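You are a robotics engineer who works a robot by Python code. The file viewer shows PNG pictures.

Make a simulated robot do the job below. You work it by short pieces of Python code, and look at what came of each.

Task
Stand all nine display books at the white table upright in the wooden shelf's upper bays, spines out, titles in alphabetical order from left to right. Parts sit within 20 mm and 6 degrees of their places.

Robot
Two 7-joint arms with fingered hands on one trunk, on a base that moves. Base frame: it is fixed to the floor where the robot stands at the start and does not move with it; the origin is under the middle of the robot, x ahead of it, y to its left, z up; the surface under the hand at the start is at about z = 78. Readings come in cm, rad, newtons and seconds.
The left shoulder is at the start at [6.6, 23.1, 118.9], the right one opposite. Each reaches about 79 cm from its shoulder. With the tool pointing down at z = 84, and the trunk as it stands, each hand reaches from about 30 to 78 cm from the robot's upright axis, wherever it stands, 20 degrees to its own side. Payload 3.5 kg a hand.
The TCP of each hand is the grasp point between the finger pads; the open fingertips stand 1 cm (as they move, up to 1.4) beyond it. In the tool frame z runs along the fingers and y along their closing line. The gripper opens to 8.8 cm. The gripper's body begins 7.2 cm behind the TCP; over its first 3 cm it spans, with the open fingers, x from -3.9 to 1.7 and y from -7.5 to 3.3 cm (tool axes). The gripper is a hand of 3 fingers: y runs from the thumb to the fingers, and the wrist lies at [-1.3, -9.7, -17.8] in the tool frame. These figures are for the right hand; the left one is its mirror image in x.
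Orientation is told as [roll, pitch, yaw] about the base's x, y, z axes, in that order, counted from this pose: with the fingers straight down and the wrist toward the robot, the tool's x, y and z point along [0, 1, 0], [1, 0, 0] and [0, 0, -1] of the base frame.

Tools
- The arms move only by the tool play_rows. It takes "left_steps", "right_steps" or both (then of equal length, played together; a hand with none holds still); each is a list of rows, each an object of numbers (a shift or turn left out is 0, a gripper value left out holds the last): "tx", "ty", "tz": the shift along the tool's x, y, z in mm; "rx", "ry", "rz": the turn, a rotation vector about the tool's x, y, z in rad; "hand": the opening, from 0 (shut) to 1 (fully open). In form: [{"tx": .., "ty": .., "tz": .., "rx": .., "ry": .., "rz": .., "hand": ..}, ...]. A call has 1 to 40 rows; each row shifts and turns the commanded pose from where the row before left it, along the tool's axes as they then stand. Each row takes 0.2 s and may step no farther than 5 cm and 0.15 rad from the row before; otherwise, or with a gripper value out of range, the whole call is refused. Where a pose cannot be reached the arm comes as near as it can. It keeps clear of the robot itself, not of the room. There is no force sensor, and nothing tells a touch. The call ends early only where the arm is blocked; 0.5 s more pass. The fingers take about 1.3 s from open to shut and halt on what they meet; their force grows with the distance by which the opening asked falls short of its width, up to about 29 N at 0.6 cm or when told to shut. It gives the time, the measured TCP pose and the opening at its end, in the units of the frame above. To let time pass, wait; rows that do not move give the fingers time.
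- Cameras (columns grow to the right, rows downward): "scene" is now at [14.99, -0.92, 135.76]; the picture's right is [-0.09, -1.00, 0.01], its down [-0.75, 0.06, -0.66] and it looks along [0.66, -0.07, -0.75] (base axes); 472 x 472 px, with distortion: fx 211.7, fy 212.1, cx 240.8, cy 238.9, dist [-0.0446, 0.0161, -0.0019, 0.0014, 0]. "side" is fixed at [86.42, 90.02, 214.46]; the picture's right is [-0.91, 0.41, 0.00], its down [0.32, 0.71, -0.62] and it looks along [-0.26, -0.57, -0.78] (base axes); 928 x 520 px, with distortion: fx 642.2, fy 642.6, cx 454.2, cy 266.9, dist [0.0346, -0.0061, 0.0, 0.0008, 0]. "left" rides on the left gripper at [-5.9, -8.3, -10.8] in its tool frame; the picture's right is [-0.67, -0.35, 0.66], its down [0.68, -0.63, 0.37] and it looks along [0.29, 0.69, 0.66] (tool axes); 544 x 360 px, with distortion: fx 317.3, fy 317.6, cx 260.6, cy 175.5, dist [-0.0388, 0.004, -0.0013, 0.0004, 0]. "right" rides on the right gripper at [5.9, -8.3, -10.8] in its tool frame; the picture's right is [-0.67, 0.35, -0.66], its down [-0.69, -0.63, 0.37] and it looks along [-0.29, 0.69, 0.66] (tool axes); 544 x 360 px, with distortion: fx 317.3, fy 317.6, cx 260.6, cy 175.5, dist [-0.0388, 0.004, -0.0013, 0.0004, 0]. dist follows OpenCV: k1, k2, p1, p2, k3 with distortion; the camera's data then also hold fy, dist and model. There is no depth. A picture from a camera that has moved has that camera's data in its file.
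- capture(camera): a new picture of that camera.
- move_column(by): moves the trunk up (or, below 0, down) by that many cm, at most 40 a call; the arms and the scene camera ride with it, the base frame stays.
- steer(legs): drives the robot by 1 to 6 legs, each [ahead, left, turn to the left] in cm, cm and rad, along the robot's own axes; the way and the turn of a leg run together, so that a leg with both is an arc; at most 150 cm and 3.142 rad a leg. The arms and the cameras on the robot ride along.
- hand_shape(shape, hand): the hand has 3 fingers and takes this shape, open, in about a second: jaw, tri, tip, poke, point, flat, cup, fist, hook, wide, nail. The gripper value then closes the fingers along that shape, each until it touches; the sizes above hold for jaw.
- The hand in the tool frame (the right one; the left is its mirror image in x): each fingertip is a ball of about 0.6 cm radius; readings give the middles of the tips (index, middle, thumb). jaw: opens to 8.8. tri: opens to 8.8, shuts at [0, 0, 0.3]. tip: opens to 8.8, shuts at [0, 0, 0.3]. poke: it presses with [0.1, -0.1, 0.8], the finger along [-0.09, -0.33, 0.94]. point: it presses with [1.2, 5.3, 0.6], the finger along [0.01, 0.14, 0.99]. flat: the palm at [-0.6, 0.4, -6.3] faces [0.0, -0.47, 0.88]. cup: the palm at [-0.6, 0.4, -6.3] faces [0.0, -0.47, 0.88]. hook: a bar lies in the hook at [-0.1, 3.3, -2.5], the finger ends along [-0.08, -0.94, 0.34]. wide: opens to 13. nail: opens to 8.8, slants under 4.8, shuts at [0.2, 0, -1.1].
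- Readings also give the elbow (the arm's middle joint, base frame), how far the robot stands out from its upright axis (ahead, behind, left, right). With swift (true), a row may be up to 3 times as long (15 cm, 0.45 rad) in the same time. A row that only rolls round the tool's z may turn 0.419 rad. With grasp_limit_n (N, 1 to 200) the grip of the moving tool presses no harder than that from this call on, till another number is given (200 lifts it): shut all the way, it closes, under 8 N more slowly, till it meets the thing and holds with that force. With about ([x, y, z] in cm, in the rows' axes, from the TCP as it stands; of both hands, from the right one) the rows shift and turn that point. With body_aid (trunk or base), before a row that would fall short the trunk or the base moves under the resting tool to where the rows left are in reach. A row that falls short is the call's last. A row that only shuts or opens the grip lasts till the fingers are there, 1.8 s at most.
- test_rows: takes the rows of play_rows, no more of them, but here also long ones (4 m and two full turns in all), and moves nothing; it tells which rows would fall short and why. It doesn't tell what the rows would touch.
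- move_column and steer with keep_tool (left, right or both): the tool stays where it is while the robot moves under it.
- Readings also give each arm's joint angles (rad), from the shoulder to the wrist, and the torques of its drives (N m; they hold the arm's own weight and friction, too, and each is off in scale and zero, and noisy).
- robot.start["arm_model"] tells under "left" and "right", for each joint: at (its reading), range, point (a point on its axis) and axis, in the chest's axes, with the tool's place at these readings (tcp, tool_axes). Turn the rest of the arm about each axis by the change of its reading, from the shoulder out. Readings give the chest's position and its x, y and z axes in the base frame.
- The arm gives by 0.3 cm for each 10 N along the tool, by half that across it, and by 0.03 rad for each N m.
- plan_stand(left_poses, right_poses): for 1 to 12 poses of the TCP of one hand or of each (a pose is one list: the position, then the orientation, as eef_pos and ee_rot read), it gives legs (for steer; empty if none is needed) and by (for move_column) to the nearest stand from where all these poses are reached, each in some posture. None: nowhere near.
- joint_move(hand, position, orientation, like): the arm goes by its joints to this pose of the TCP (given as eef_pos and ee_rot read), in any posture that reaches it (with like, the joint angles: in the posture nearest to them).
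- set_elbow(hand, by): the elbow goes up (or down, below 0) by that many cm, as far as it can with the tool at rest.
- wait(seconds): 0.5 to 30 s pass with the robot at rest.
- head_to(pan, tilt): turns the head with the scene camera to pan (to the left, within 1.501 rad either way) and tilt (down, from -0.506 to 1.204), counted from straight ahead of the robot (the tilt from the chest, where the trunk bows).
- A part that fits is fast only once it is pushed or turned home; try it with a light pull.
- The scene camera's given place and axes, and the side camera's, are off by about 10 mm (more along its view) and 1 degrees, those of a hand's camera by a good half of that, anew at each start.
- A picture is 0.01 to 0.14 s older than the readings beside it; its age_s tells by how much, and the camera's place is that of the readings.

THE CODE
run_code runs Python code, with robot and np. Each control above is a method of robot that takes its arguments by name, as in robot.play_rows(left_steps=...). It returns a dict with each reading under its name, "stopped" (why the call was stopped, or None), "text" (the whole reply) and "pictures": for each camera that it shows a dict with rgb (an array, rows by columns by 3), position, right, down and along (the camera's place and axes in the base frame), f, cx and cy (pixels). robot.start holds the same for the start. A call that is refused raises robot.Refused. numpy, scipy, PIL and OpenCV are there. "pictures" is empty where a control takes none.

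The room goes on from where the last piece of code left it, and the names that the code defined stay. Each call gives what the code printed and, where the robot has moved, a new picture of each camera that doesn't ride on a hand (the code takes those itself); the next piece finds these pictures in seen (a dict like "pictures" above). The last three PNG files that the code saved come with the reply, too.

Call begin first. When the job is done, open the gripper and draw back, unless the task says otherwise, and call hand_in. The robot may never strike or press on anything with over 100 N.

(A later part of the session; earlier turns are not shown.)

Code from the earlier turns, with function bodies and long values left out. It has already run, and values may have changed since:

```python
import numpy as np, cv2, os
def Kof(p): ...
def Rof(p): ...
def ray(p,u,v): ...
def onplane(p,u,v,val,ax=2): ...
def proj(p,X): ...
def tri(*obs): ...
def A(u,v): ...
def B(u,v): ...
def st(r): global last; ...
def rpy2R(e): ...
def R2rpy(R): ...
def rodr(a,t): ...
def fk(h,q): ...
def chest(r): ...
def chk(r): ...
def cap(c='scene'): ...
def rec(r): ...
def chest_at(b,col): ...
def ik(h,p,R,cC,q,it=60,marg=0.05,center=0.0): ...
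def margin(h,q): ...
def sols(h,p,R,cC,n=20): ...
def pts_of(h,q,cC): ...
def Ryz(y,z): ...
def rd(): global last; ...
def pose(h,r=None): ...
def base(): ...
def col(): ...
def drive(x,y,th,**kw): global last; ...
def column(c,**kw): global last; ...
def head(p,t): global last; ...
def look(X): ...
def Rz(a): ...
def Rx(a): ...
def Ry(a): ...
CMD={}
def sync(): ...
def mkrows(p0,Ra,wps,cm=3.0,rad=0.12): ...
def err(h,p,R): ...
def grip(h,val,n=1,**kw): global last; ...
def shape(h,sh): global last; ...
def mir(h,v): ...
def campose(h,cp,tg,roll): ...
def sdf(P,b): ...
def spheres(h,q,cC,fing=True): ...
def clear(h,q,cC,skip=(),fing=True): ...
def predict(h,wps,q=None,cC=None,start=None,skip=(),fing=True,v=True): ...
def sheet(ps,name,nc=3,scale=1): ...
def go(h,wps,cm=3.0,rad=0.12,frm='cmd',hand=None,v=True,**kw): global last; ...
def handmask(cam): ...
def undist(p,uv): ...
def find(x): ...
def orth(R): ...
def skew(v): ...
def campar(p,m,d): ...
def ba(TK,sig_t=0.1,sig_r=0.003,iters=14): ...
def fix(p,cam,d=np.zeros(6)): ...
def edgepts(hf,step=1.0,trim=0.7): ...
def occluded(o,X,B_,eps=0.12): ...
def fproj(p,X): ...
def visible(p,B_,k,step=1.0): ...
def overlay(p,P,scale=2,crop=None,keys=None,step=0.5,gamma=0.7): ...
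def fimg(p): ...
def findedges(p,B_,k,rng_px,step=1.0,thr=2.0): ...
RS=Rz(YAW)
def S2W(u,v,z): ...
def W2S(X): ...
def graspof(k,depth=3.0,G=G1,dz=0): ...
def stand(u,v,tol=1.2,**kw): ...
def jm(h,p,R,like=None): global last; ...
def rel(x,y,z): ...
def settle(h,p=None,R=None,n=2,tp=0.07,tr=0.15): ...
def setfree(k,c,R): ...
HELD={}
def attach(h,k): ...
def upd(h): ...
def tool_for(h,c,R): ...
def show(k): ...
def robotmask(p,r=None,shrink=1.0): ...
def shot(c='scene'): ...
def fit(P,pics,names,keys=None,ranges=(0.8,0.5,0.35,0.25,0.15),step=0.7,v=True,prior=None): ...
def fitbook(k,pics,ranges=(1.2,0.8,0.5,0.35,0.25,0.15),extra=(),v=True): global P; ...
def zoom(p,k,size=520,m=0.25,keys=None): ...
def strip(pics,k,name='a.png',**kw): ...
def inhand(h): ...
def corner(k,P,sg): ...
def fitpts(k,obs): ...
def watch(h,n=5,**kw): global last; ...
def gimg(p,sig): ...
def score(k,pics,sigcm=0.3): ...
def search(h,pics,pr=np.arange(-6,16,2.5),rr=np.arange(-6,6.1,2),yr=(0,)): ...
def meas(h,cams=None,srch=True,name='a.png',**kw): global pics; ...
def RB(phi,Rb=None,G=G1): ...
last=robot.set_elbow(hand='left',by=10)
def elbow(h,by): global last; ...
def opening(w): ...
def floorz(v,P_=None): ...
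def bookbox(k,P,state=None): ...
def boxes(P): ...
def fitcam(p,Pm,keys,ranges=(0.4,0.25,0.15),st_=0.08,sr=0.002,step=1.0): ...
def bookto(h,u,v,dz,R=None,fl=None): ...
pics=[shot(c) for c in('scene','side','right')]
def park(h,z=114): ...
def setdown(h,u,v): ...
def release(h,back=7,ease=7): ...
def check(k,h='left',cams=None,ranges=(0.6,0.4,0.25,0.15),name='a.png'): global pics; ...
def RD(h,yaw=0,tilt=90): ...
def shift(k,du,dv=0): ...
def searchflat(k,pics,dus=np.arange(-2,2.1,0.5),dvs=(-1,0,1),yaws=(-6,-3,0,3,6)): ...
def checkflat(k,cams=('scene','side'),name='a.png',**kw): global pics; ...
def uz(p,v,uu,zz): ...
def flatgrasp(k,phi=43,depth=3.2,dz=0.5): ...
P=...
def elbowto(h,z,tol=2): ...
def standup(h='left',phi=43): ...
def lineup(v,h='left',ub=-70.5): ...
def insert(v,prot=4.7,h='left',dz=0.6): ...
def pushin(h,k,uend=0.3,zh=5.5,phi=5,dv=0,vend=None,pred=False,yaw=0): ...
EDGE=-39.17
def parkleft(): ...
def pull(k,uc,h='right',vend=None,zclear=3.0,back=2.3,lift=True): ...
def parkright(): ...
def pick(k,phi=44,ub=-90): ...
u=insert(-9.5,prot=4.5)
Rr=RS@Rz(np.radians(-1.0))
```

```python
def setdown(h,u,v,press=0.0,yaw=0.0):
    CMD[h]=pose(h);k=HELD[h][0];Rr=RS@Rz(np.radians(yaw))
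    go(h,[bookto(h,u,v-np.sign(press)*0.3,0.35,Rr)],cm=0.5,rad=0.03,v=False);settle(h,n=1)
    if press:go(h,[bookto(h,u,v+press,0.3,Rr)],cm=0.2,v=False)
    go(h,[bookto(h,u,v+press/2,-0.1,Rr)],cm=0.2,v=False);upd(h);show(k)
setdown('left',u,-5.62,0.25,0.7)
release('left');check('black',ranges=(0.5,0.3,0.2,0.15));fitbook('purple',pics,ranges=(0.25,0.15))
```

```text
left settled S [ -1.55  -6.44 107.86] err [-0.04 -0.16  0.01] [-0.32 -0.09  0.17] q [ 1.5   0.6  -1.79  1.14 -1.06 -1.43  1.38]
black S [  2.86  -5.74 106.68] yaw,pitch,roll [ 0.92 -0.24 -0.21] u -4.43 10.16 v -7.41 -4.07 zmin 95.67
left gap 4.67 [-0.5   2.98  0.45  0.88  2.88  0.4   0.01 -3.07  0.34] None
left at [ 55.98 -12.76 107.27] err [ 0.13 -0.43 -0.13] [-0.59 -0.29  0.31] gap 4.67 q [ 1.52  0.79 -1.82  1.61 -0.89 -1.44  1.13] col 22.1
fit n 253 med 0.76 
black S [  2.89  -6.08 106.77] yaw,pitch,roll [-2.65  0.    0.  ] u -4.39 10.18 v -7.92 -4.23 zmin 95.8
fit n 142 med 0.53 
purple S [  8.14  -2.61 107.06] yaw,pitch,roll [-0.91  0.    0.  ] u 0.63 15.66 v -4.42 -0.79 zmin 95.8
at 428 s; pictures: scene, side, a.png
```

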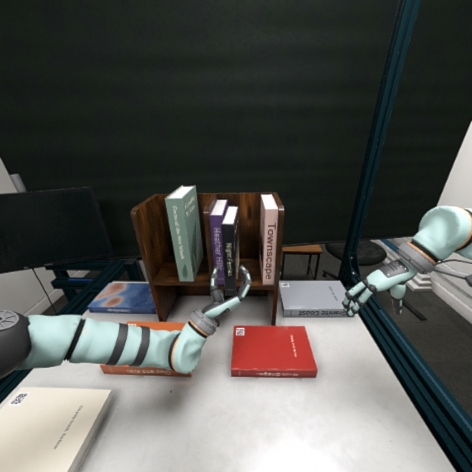

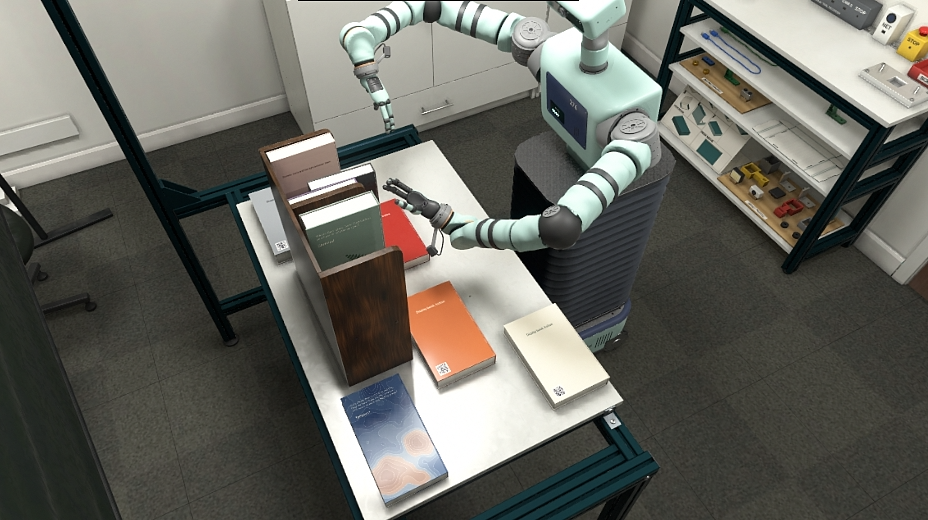

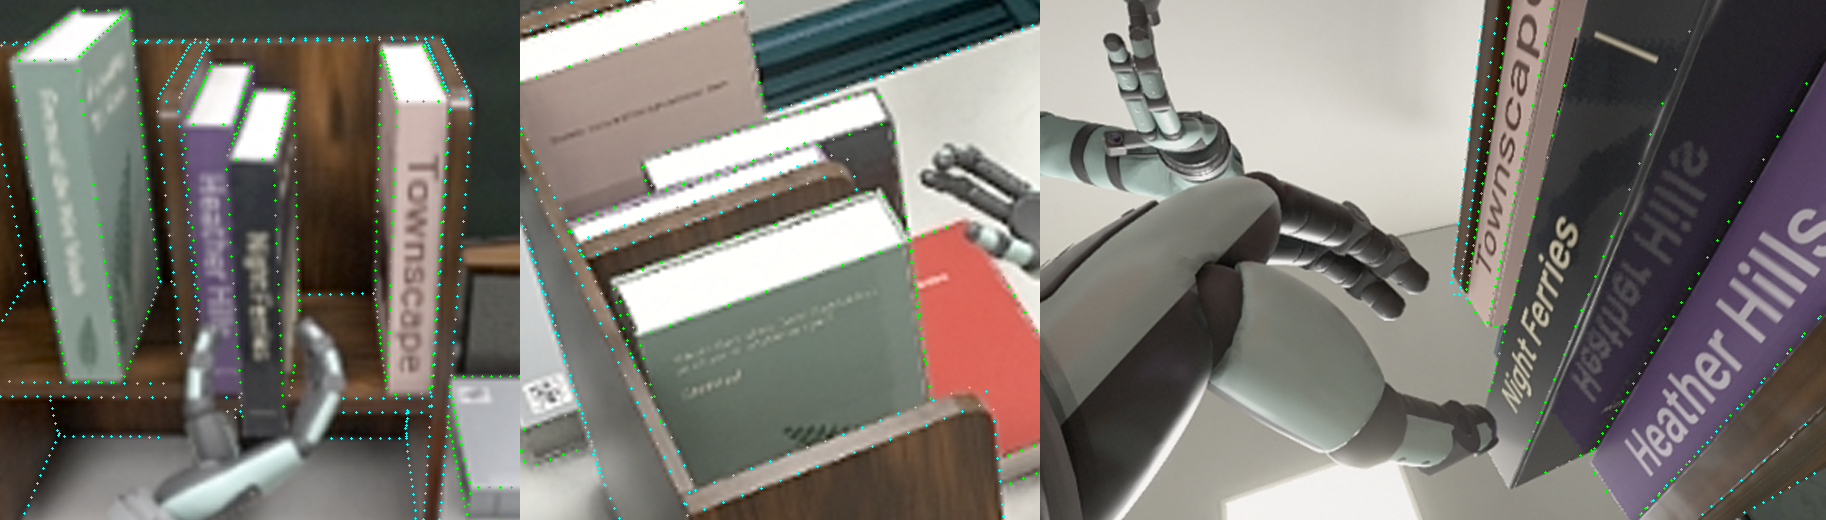

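```python
pushin('left','black',uend=0.4,dv=-0.4,vend=-5.55);check('black');fitbook('purple',pics,ranges=(0.25,0.15))
```

```text
left gap 0.58 [-0.54  0.96  0.37  0.81  1.    0.38 -0.05 -1.13  0.28] None
left settled S [ -7.61  -6.09 101.32] err [0.11 0.06 0.02] [-0.28 -0.18 -0.1 ] q [ 1.64  0.89 -1.84  1.84 -0.48 -1.04  1.09]
left at [ 63.6  -12.05 101.06] err [ 0.05  0.03 -0.24] [-0.28 -0.07 -0.16] gap 0.67 q [ 1.63  0.79 -1.83  1.52 -0.66 -0.85  1.25] col 22.1
fit n 246 med 0.61 
black S [  7.61  -5.95 106.77] yaw,pitch,roll [-0.61  0.    0.  ] u 0.37 14.85 v -7.54 -4.37 zmin 95.8
fit n 185 med 0.68 
purple S [  7.93  -2.54 107.06] yaw,pitch,roll [-0.07  0.    0.  ] u 0.44 15.42 v -4.24 -0.83 zmin 95.8
at 436 s; pictures: scene, side, a.png
```

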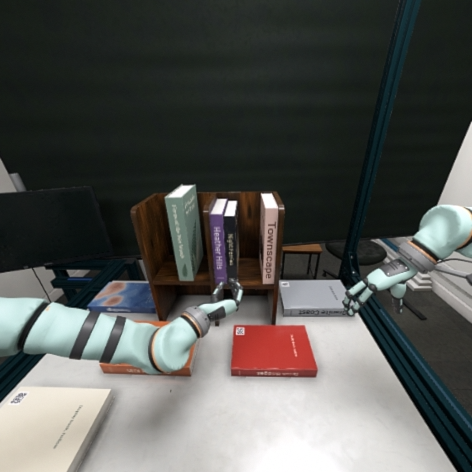

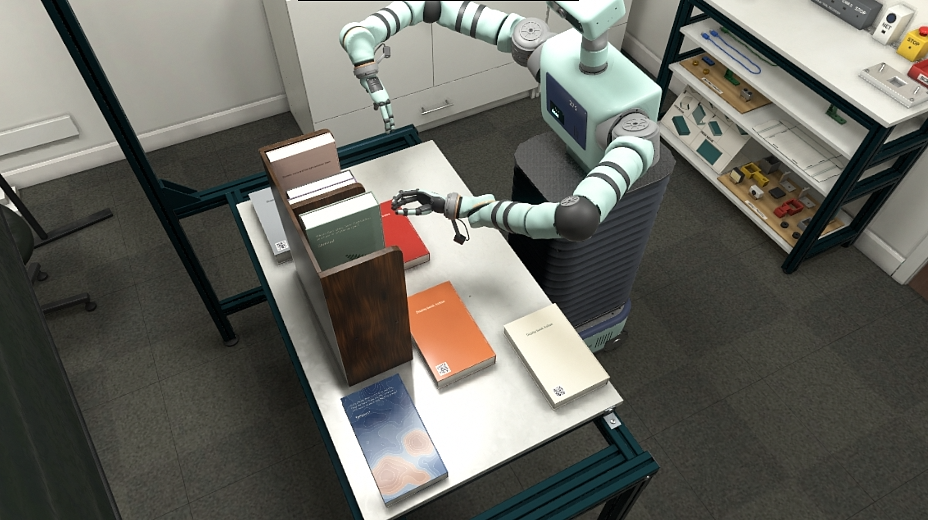

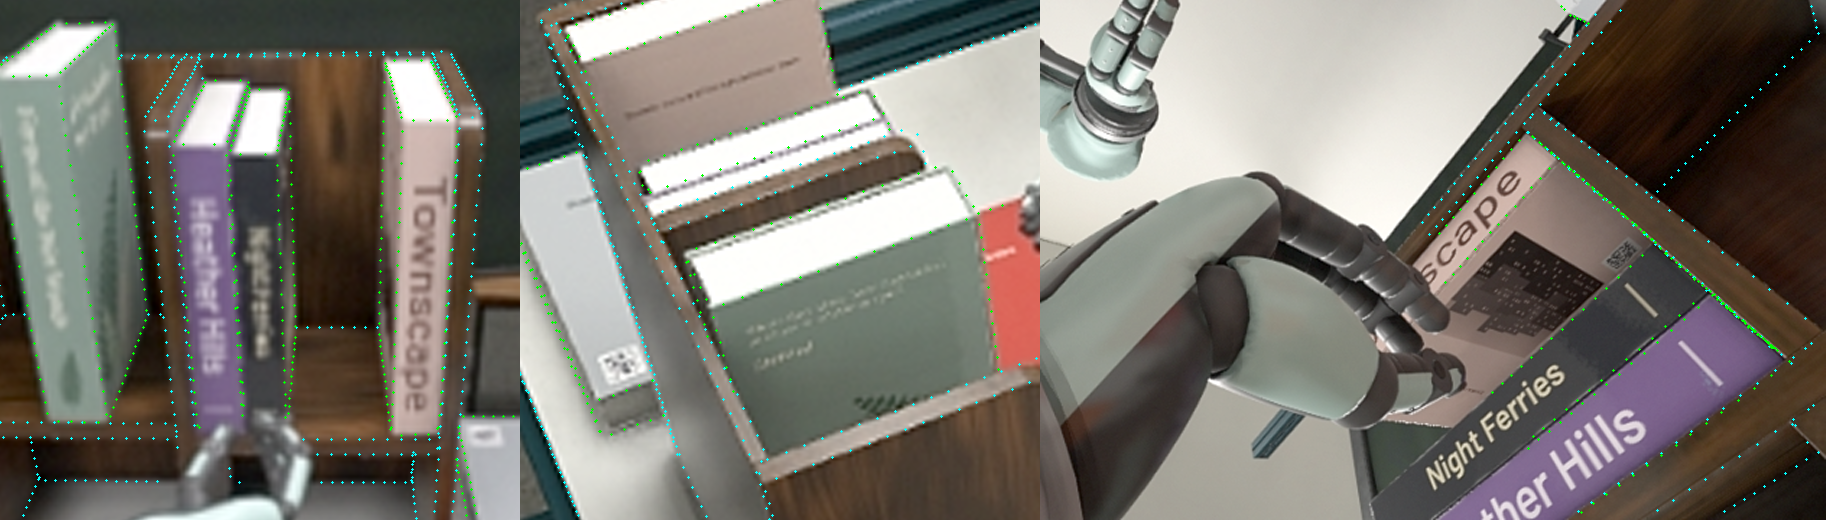

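```python
parkleft();stand(-78,-8);stand(-78,38)
look(S2W(-30,35,80));checkflat('cream',name=None,dus=(0,),dvs=(0,),yaws=(0,))
pull('cream',EDGE-5.2+P['cream.W']/2);parkright()
checkflat('cream',dus=(-0.5,0,0.5),dvs=(0,),yaws=(-2,0,2))
```

```text
elbow [10.61, 32.34, 119.55] [ 1.29  1.62 -1.5   2.28 -0.98 -0.92  1.14] None
left parked [ 1.29  1.62 -1.5   2.28 -0.98 -0.92  1.14]
stand [-77.39  -7.96] 0.048
stand [-78.28  37.14] 0.043
fit n 307 med 0.32 
cream S [-30.56  35.02  79.73] yaw,pitch,roll [-0.04  0.   90.  ] u -38.11 -23.01 v 23.28 46.75 zmin 77.97
right settled S [-20.87  34.95  84.55] err [-0.15 -0.08  0.06] [-0.   -0.06  0.05] q [ 1.38  0.56 -1.25  1.07 -1.54  1.13  1.88]
right at [34.28 27.75 79.74] err [-0.11  0.1   0.02] [ 0.   -0.06  0.01] gap 8.6 q [ 1.25  0.68 -1.31  1.44 -1.68  0.92  2.18] col 22.1
right parked [ 1.45  1.34 -1.11  1.54 -1.35  1.58  1.6 ]
fit n 298 med 0.3 
cream S [-36.9   35.14  79.73] yaw,pitch,roll [ 0.22  0.   90.  ] u -44.49 -29.31 v 23.38 46.9 zmin 77.97
at 459 s; pictures: scene, side, a.png
```

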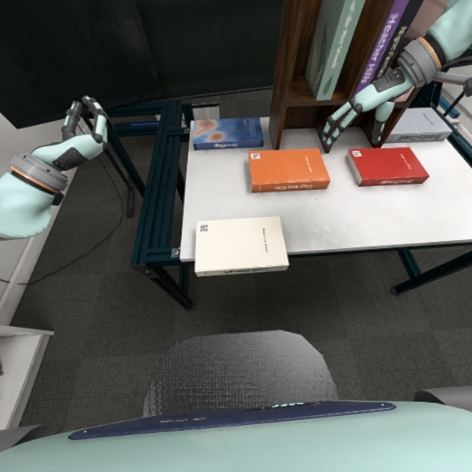

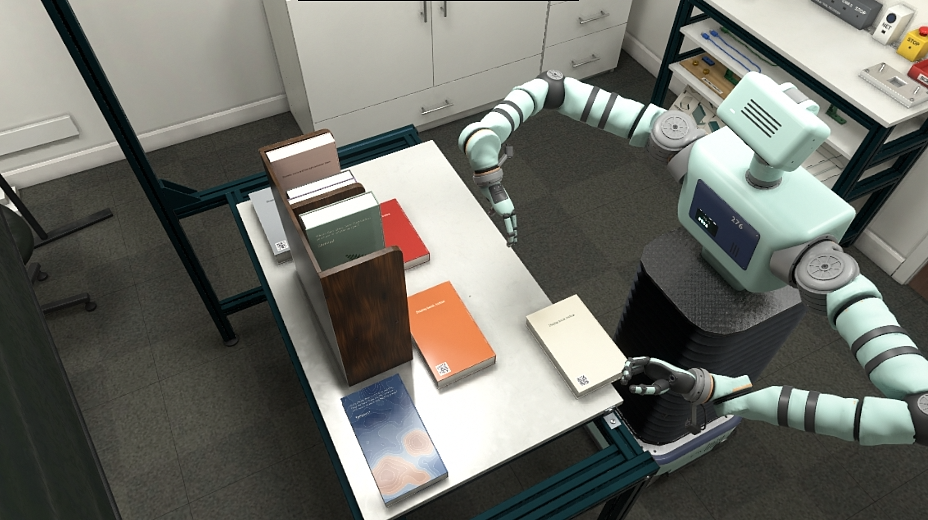

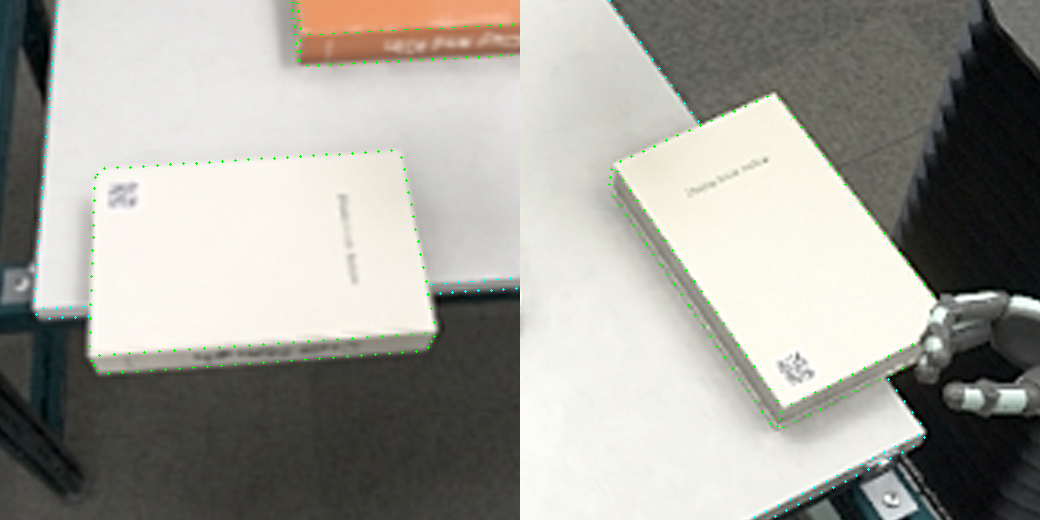

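```python
print('white furniture foot',onplane(pics[0],52,333,0),onplane(pics[0],20,420,0),'elbow',last['left_elbow'])
pick('cream',43)
```

```text
white furniture foot [ 12.   137.67   0.  ] [-26.85 136.92   0.  ] elbow [-0.34, 80.06, 119.52]
stand [-90.26  35.53] 0.047
depth 3.2
left settled S [-47.79  34.62  79.69] err [-0.05 -0.   -0.04] [-0.01 -0.01 -0.31] q [ 1.46  0.59 -2.1   2.05  0.07 -1.17 -0.82]
fit n 373 med 0.48 
cream S [-36.96  35.15  79.73] yaw,pitch,roll [ 0.36  0.   90.  ] u -44.58 -29.34 v 23.37 46.92 zmin 77.97
left settled S [-41.25  34.73  79.75] err [0.04 0.11 0.17] [ 0.03  0.1  -0.12] q [ 1.54  0.58 -2.11  1.87  0.02 -0.93 -0.81]
left gap 3.12 [-0.52  2.05  0.26  0.87  2.02  0.24  0.02 -2.37  0.26] None
471.8 3.08 [-0.52  2.05  0.26  0.89  1.95  0.3   0.02 -2.37  0.26] [-0.3  -0.11 -0.03]
472.1 3.08 [-0.52  2.05  0.26  0.89  1.95  0.3   0.02 -2.37  0.26] [-0.27 -0.07 -0.04]
left at [21.29 26.76 81.57] err [-0.03  0.08 -0.01] [ 0.2  -0.07 -0.  ] gap 3.03 q [ 1.59  0.61 -2.1   1.92  0.06 -0.94 -0.82] col 22.1
473.8 3.05 [-0.64  2.02  0.39  1.11  1.96  0.27  0.06 -2.39  0.17] [-0.68 -0.51 -0.13]
fit n 283 med 0.24 
cream S [-36.9   35.09  81.48] yaw,pitch,roll [ 0.45  1.7  89.12] u -44.59 -29.21 v 23.28 46.91 zmin 79.32
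 in hand: centre [-3.29  0.09  2.98] rot(book axes) deg [-1.58 43.21 -1.29] gap 3.05 [-0.64  2.02  0.39  1.11  1.96  0.27  0.06 -2.39  0.17]
at 474 s; pictures: scene, side, b.png, a.png
```

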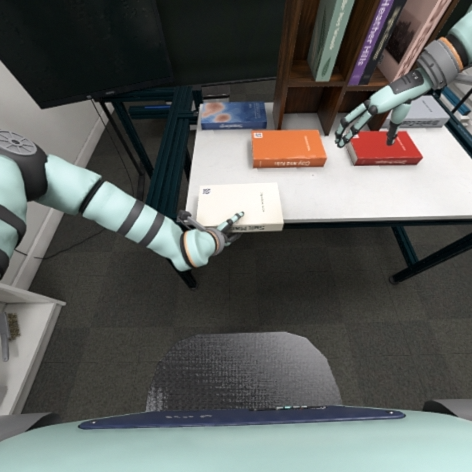

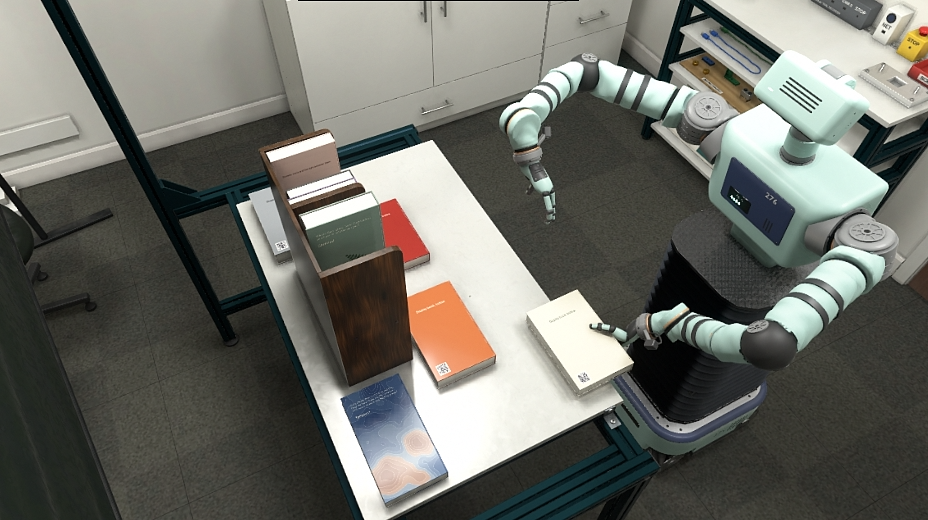

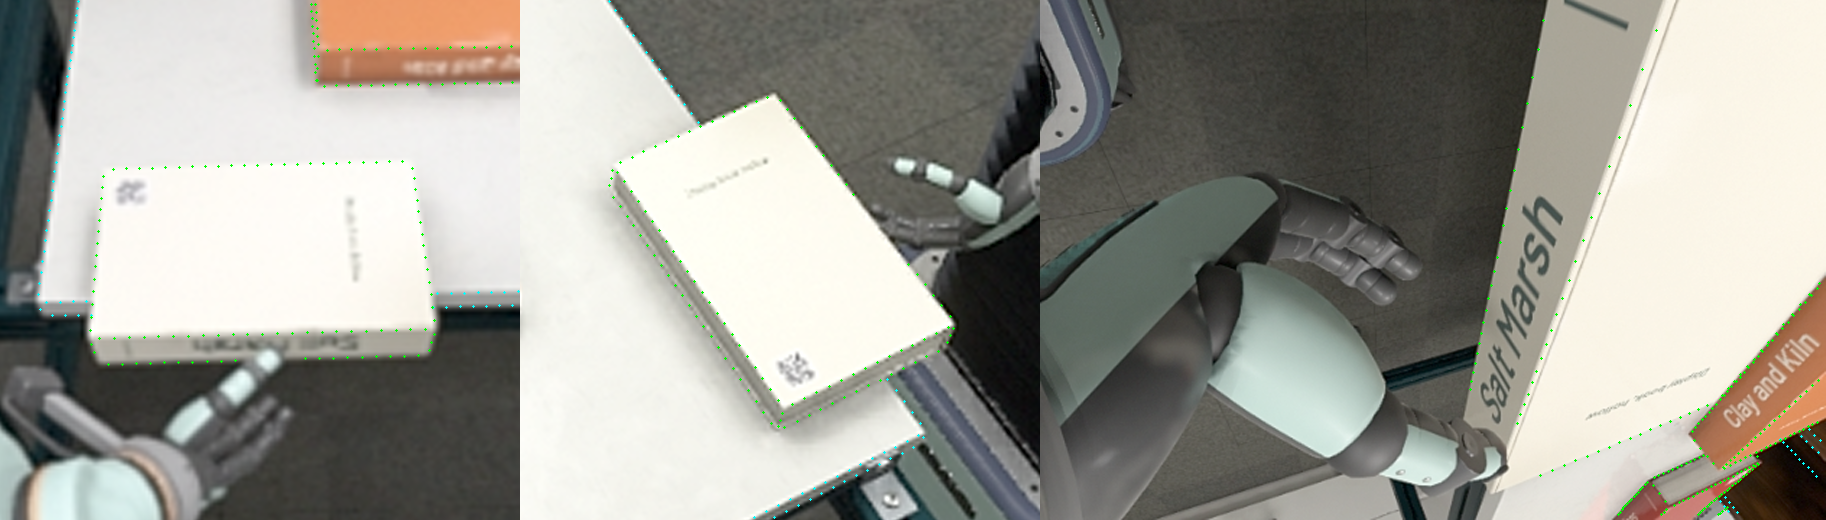

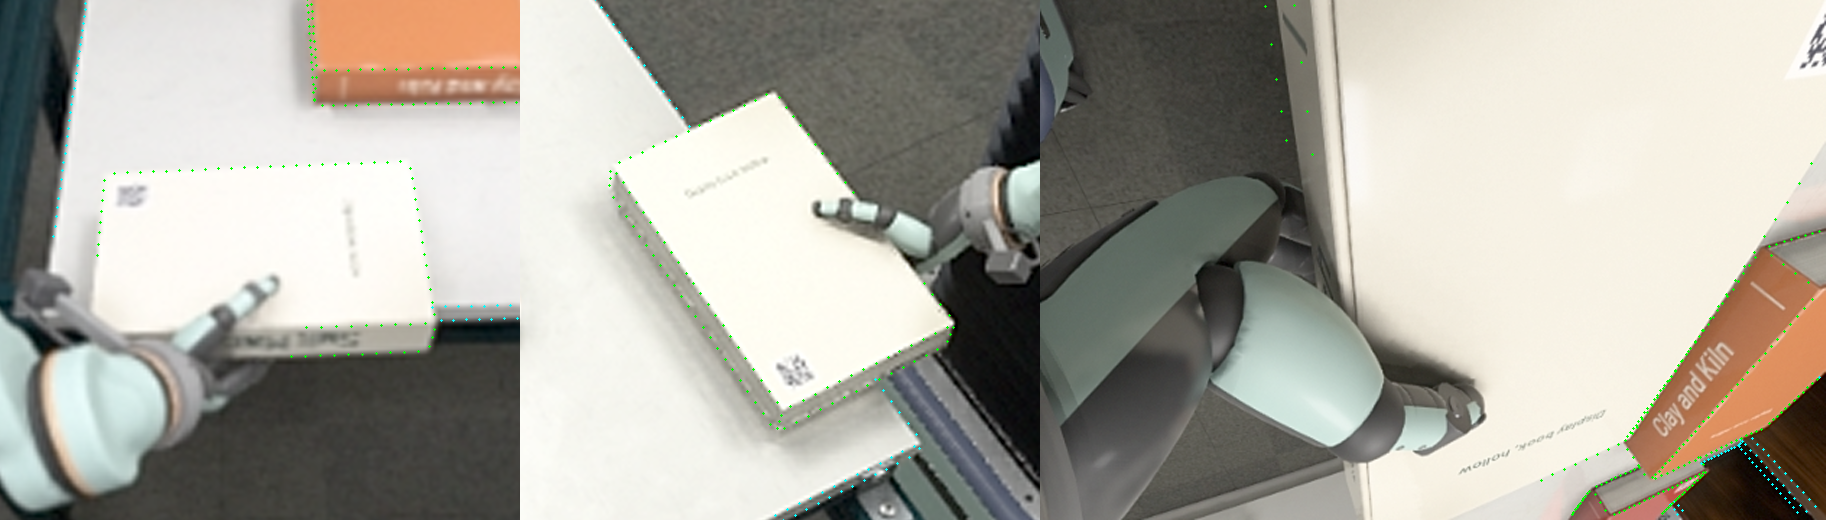

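```python
standup(phi=43);look(pose('left')[0])
meas('left',pr=np.arange(0,9,2),rr=(-2,0,2),yr=(0,2,4),name='b.png')
lineup(-10.4)
```

```text
left at [25.3  26.73 99.01] err [-0.01 -0.12  0.01] [0.14 0.1  0.27] gap 2.83 q [ 1.26  0.9  -1.51  1.99 -0.7  -0.63 -0.29] col 22.1
elbow [5.02, 64.43, 113.57] [ 1.52  0.88 -1.81  2.   -0.71 -0.85  0.01] None
left at [ 30.25  26.87 110.04] err [-0.06 -0.2   0.04] [ 0.35 -0.08  0.01] gap 3.0 q [ 1.28  0.71 -1.4   1.75 -1.06 -1.1   0.72] col 22.1
elbow [7.16, 59.95, 112.82] [ 1.55  0.71 -1.74  1.74 -0.79 -1.42  0.92] None
fit n 248 med 0.53 
cream S [-27.98  34.43 109.04] yaw,pitch,roll [-0.58  5.38 -1.7 ] u -36.61 -19.35 v 32.26 36.6 zmin 96.61
 in hand: centre [-3.73 -0.    2.54] rot(book axes) deg [-2.13 48.48  0.26] gap 2.99 [-0.53  2.17  0.27  0.92  2.08  0.37 -0.03 -2.32  0.29]
stand [-69.56 -12.2 ] 0.05
cream S [-12.15 -10.24 109.46] yaw,pitch,roll [ 0.19 -0.04  0.25] u -19.71 -4.6 v -12.08 -8.41 zmin 97.71
left settled S [-13.73 -10.57 109.13] err [ 0.09 -0.09  0.03] [-0.32 -0.12 -0.21] q [ 1.5   0.77 -1.77  1.78 -0.89 -1.49  0.91]
fit n 244 med 0.74 
cream S [ -9.3  -10.49 108.62] yaw,pitch,roll [ 0.14 -0.64 -0.33] u -16.98 -1.63 v -12.33 -8.64 zmin 96.8
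 in hand: centre [-3.66 -0.04  2.54] rot(book axes) deg [-1.98 47.95  0.6 ] gap 3.05 [-0.64  2.14  0.31  0.97  2.13  0.4   0.03 -2.28  0.19]
at 494 s; pictures: scene, side, b.png, a.png
```

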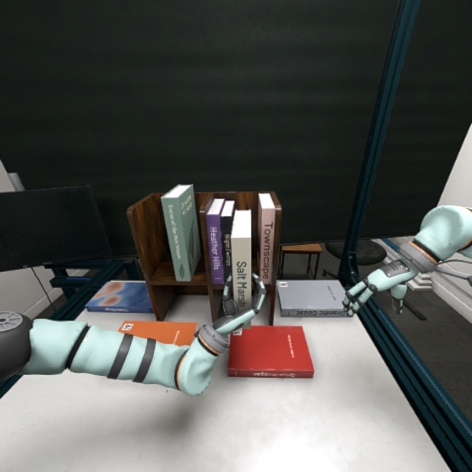

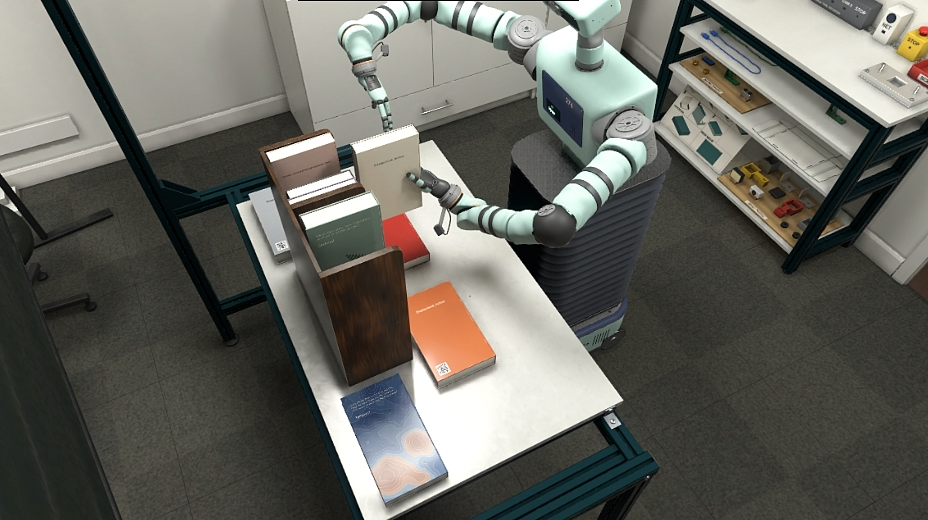

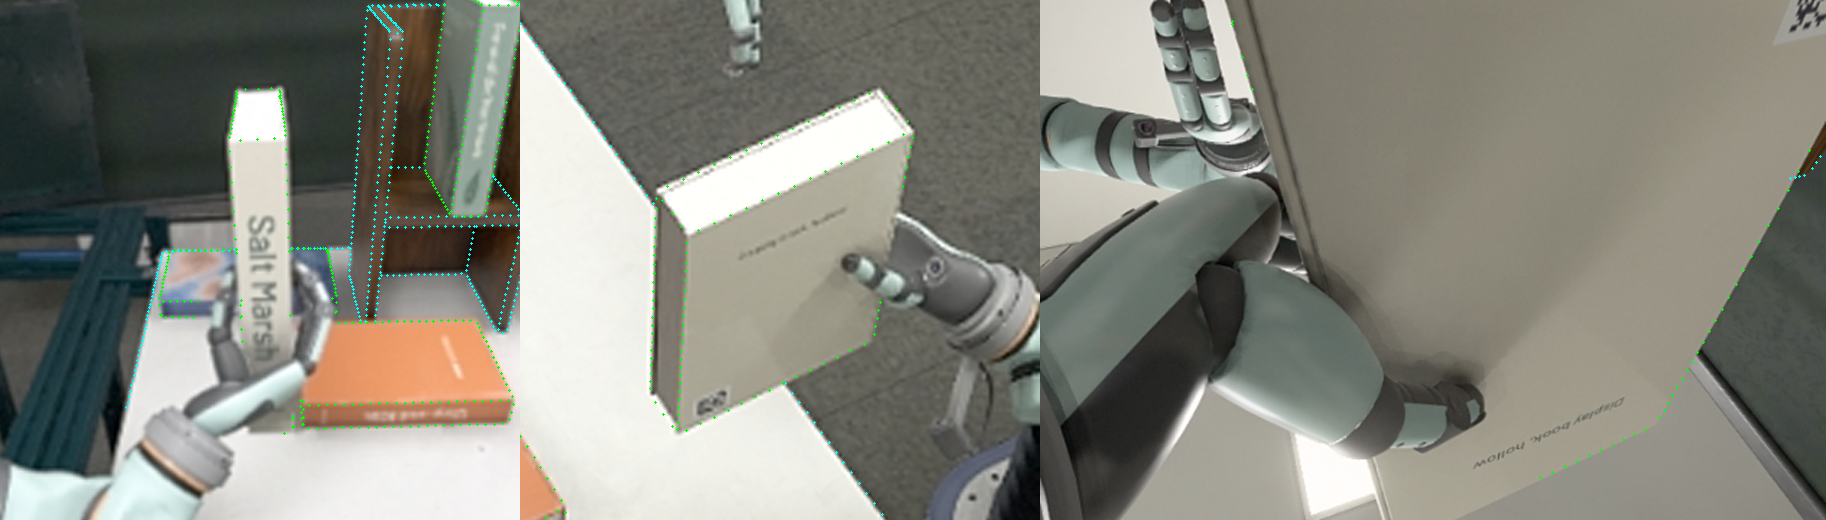

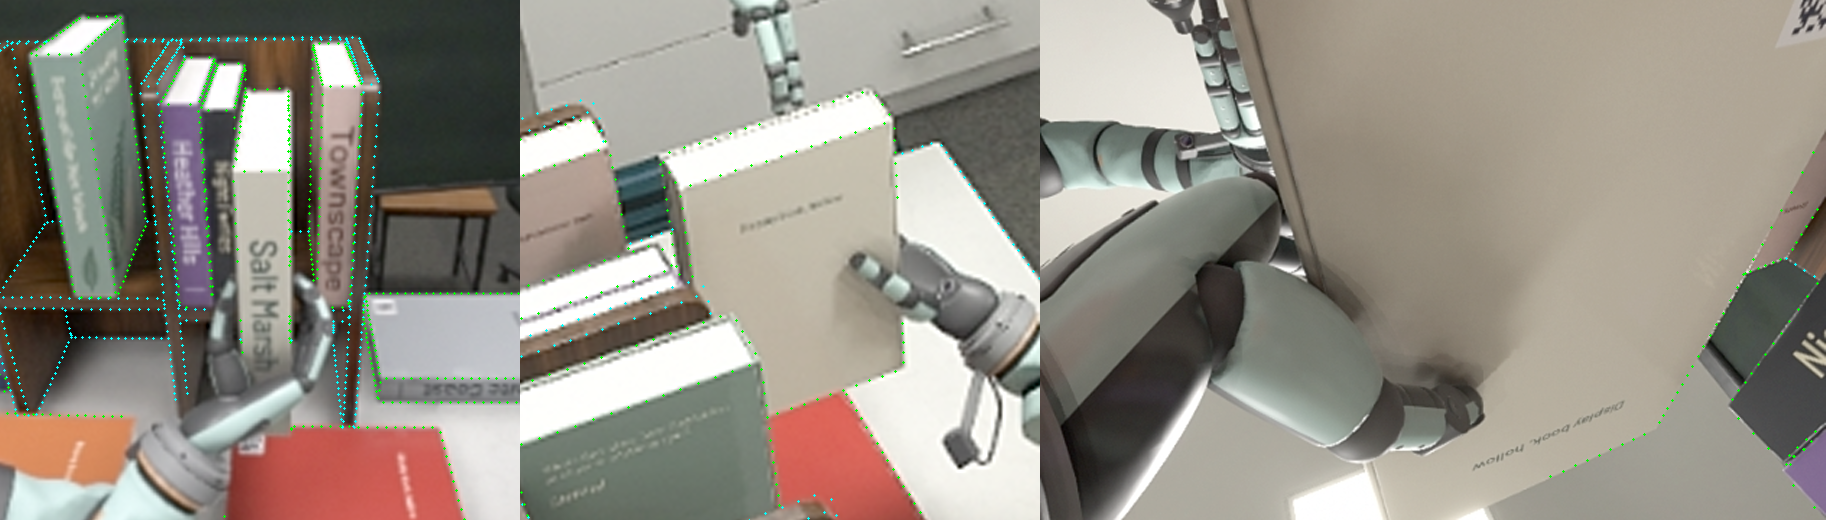

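```python
u=insert(-10.2,prot=4.5)
setdown('left',u,-8.95,0.3,0.7)
meas('left',srch=False,name=None)
release('left',ease=0);check('cream',ranges=(0.5,0.3,0.2,0.15));fitbook('black',pics,ranges=(0.25,0.15))
```

```text
left settled S [-12.99 -10.11 108.81] err [-0.03  0.17 -0.08] [-0.1  -0.01 -0.07] q [ 1.5   0.77 -1.77  1.76 -0.9  -1.48  0.93]
left at [ 63.34 -16.36 108.8 ] err [0.18 0.08 0.11] [-0.1  -0.13 -0.07] gap 3.11 q [ 1.53  0.57 -1.77  1.16 -1.04 -1.35  1.32] col 22.2
fit n 186 med 0.57 
cream S [  3.24 -10.25 108.16] yaw,pitch,roll [-0.46  0.27 -0.24] u -4.37 10.85 v -12.12 -8.38 zmin 96.39
 in hand: centre [-3.73  0.07  2.49] rot(book axes) deg [-2.27 48.33  0.29] gap 3.11 [-0.58  2.05  0.31  0.89  2.09  0.27  0.03 -2.28  0.19]
left settled S [ -1.62  -9.38 108.47] err [-0.22 -0.09 -0.02] [ 0.36 -0.28  0.31] q [ 1.52  0.59 -1.77  1.18 -1.03 -1.36  1.28]
cream S [  2.83  -8.91 107.7 ] yaw,pitch,roll [ 0.72 -0.3   0.22] u -4.8 10.46 v -10.81 -7.01 zmin 95.92
fit n 183 med 0.72 
cream S [  2.99  -9.46 107.73] yaw,pitch,roll [-1.57 -0.84 -0.36] u -4.77 10.75 v -11.5 -7.41 zmin 95.88
 in hand: centre [-3.8   0.62  2.63] rot(book axes) deg [-3.81 47.74 -1.6 ] gap 3.12 [-0.5   2.27  0.38  0.84  2.21  0.34  0.04 -2.14  0.24]
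left gap 5.11 [-0.42  3.19  0.32  0.88  3.17  0.24  0.01 -3.32  0.25] None
left at [ 55.98 -15.47 108.22] err [-0.11 -0.15  0.18] [ 0.41 -0.16  0.08] gap 5.19 q [ 1.5   0.73 -1.78  1.57 -0.95 -1.45  1.06] col 22.2
fit n 264 med 0.69 
cream S [  3.1   -9.63 107.53] yaw,pitch,roll [-4.91  0.    0.  ] u -4.57 10.77 v -12.03 -7.23 zmin 95.8
fit n 140 med 0.46 
black S [  7.64  -6.1  106.77] yaw,pitch,roll [-1.97  0.    0.  ] u 0.37 14.92 v -7.86 -4.34 zmin 95.8
at 506 s; pictures: scene, side, b.png, a.png
```

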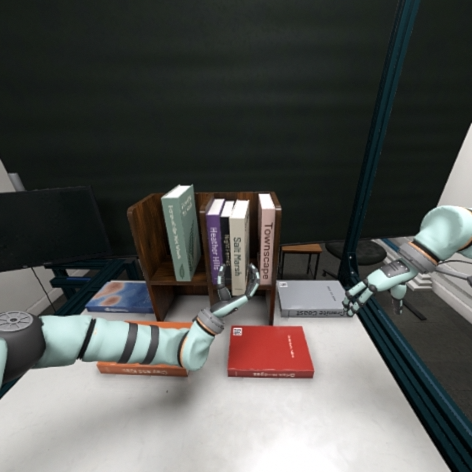

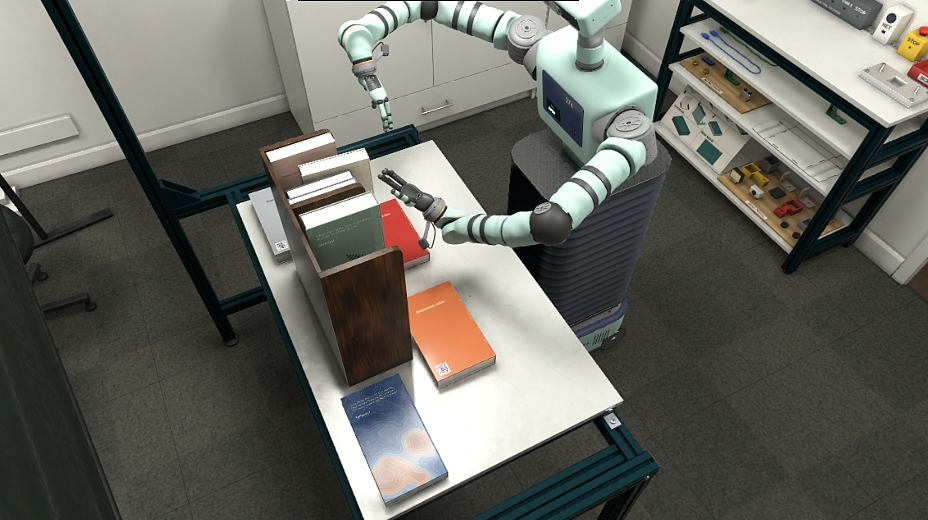

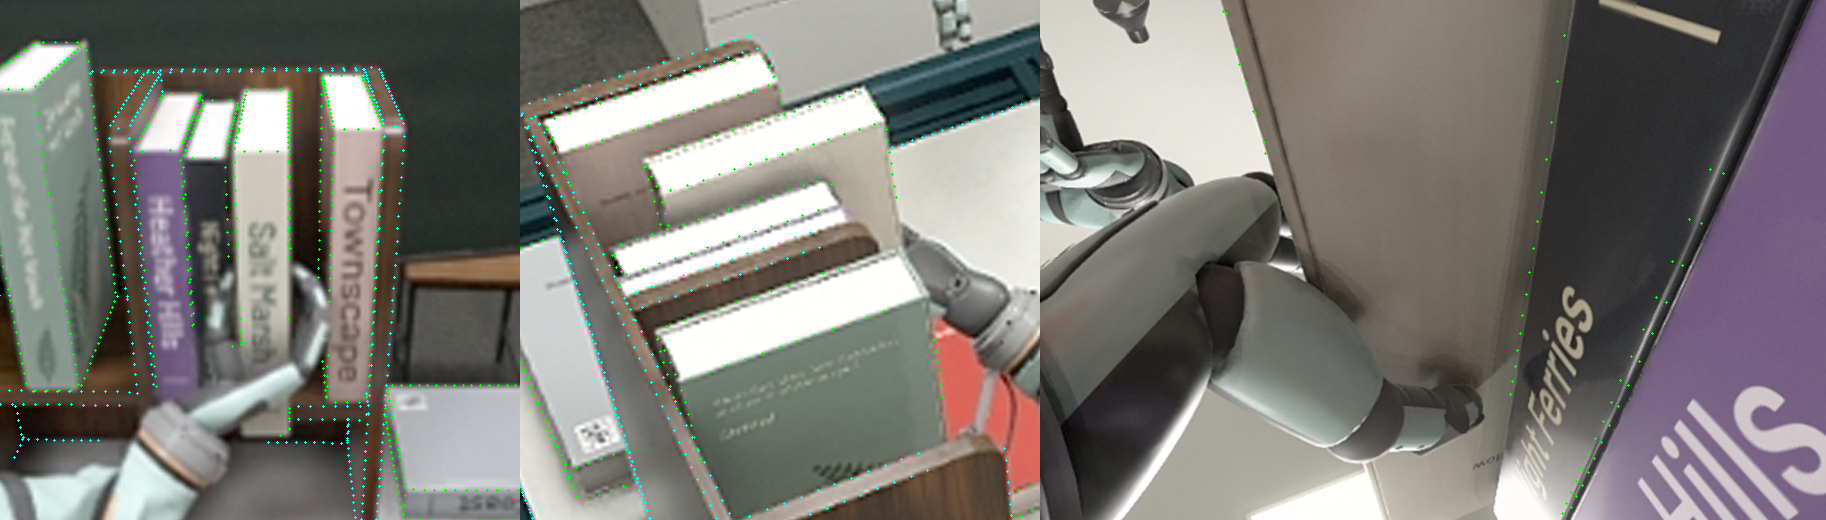

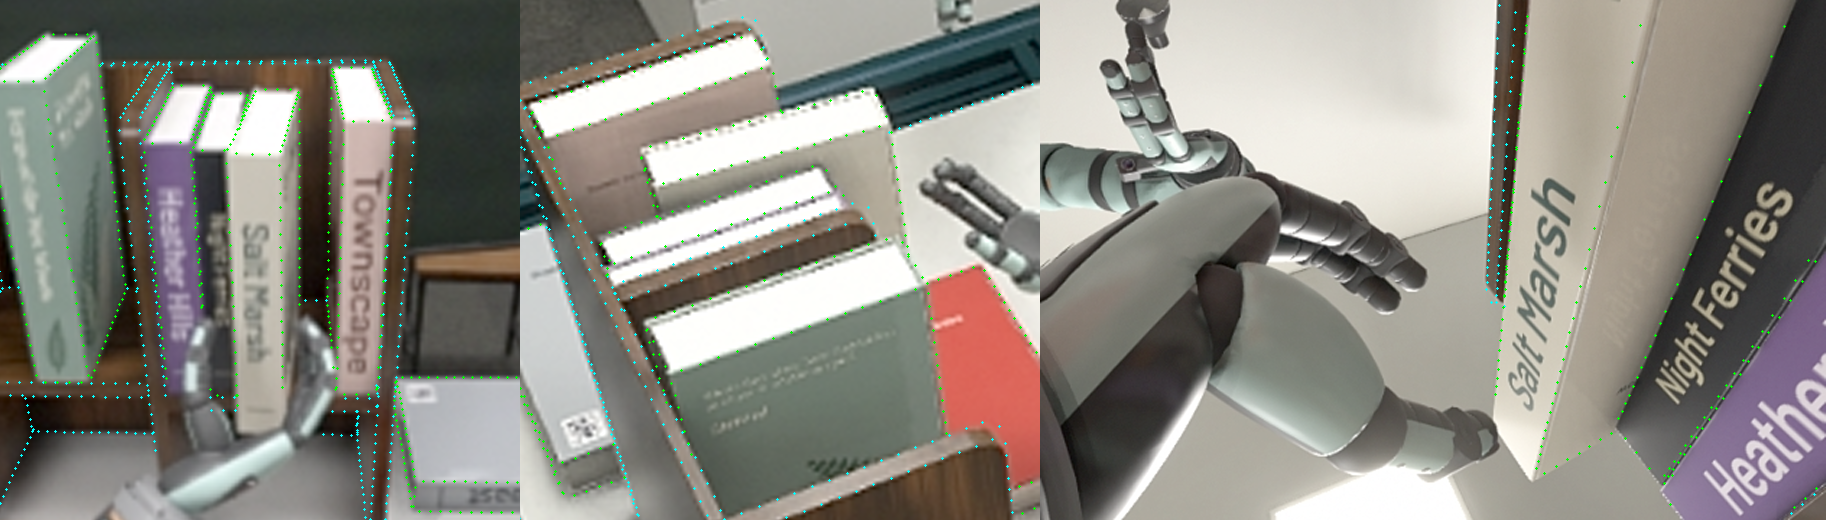

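```python
pushin('left','cream',uend=0.35,dv=-0.5,vend=-8.7,yaw=3);check('cream');fitbook('black',pics,ranges=(0.3,0.2,0.15));fitbook('purple',pics,ranges=(0.3,0.2,0.15));fitbook('pink',pics,ranges=(0.3,0.2,0.15))
```

```text
left gap 0.58 [-0.47  0.89  0.28  0.92  0.93  0.27 -0.07 -1.12  0.41] None
left settled S [ -7.76  -9.51 101.43] err [ 0.06 -0.02  0.13] [ 0.01 -0.05  0.16] q [ 1.58  0.81 -1.74  1.84 -0.34 -1.09  0.93]
left at [ 63.48 -15.32 101.24] err [-0.16  0.01 -0.06] [ 0.01 -0.05  0.16] gap 0.58 q [ 1.6   0.73 -1.75  1.54 -0.49 -0.89  1.05] col 22.2
fit n 275 med 1.02 
cream S [  7.9   -9.24 107.53] yaw,pitch,roll [-1.07  0.    0.  ] u 0.32 15.48 v -11.14 -7.34 zmin 95.8
fit n 157 med 0.5 
black S [  7.95  -6.1  106.77] yaw,pitch,roll [-2.39  0.    0.  ] u 0.67 15.23 v -7.91 -4.29 zmin 95.8
fit n 165 med 0.63 
purple S [  7.99  -2.48 107.06] yaw,pitch,roll [0.25 0.   0.  ] u 0.5 15.49 v -4.21 -0.75 zmin 95.8
fit n 288 med 0.45 
pink S [  8.15 -16.73 107.8 ] yaw,pitch,roll [0.73 0.   0.  ] u 0.75 15.55 v -18.55 -14.92 zmin 95.8
at 514 s; pictures: scene, side, a.png
```

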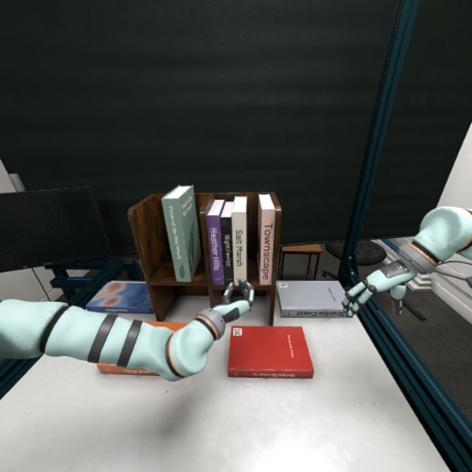

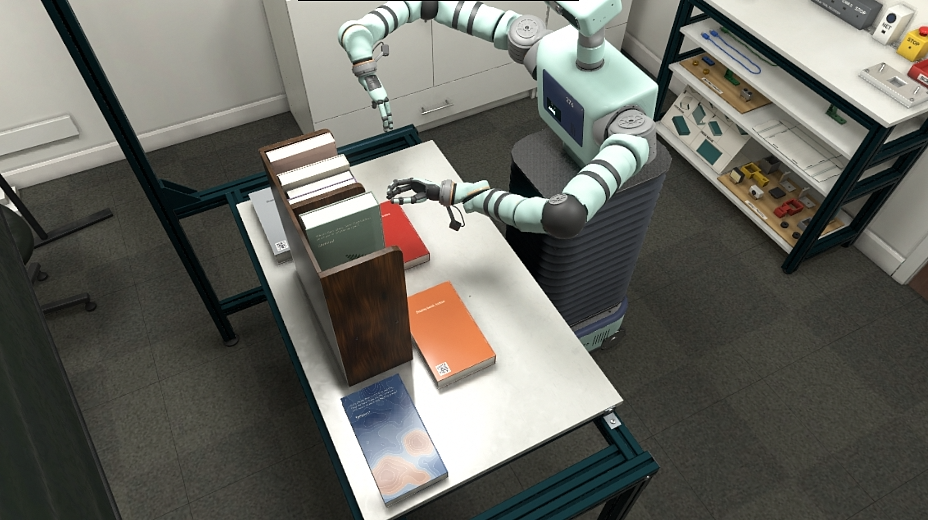

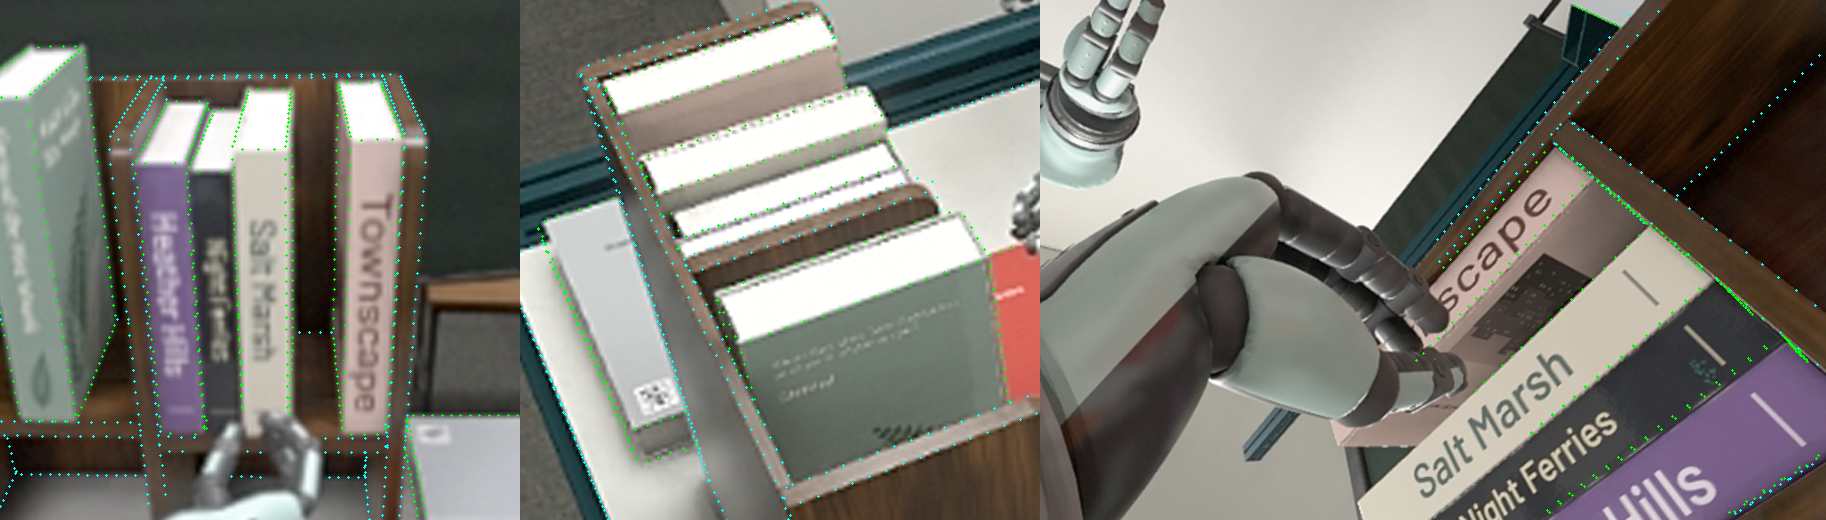

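```python
parkleft();stand(-69,6)
look(S2W(-10,-15,80));checkflat('red',name=None,dus=(0,),dvs=(0,),yaws=(0,))
RN=lambda a=0:RD('right',-90+a)
zp=P['tz']+1.75
wp=[(S2W(-14,-12,100),RD('right',-45)),(S2W(-8.8,-3,90),RN(-4.5)),(S2W(-8.8,-3,zp),RN(-4.5)),(S2W(-13.3,-16.7,zp),RN(-4.5))]
_=predict('right',wp,skip=('books','table'))
print(RN(0))
```

```text
left parked [ 1.52  1.61 -1.78  2.27 -0.97 -1.01  1.22]
stand [-68.47   5.91] 0.039
fit n 223 med 0.3 
red S [ -9.65 -17.46  79.61] yaw,pitch,roll [-0.03  0.   90.  ] u -17.03 -2.26 v -28.95 -5.96 zmin 77.97
  -> [ 50.63 -18.7  100.  ] e 0.0 marg 0.05 q6 1.04 (9.3, 'fing', 'shelf') [ 1.46  1.23 -1.21  1.78 -1.82  1.04  2.95]
  -> [55.43 -9.49 90.  ] e 10.3 marg 0.06 q6 1.53 (-0.9, 'fing', 'shelf') [ 1.14  0.45 -0.48  1.15 -2.8   1.69  2.9 ]
  -> [55.43 -9.49 79.72] e 10.3 marg 0.06 q6 1.33 (-0.8, 'fing', 'shelf') [ 0.92  0.32 -0.36  1.05 -2.8   1.33  2.9 ]
  -> [ 51.53 -23.37  79.72] e 9.42 marg 0.06 q6 1.35 (1.4, 'fing', 'shelf') [ 0.55  0.57 -0.18  1.53 -2.8   1.39  2.9 ]
[[-0.04  1.    0.  ]
 [ 1.    0.04 -0.  ]
 [-0.    0.   -1.  ]]
at 520 s; pictures: scene, side
```

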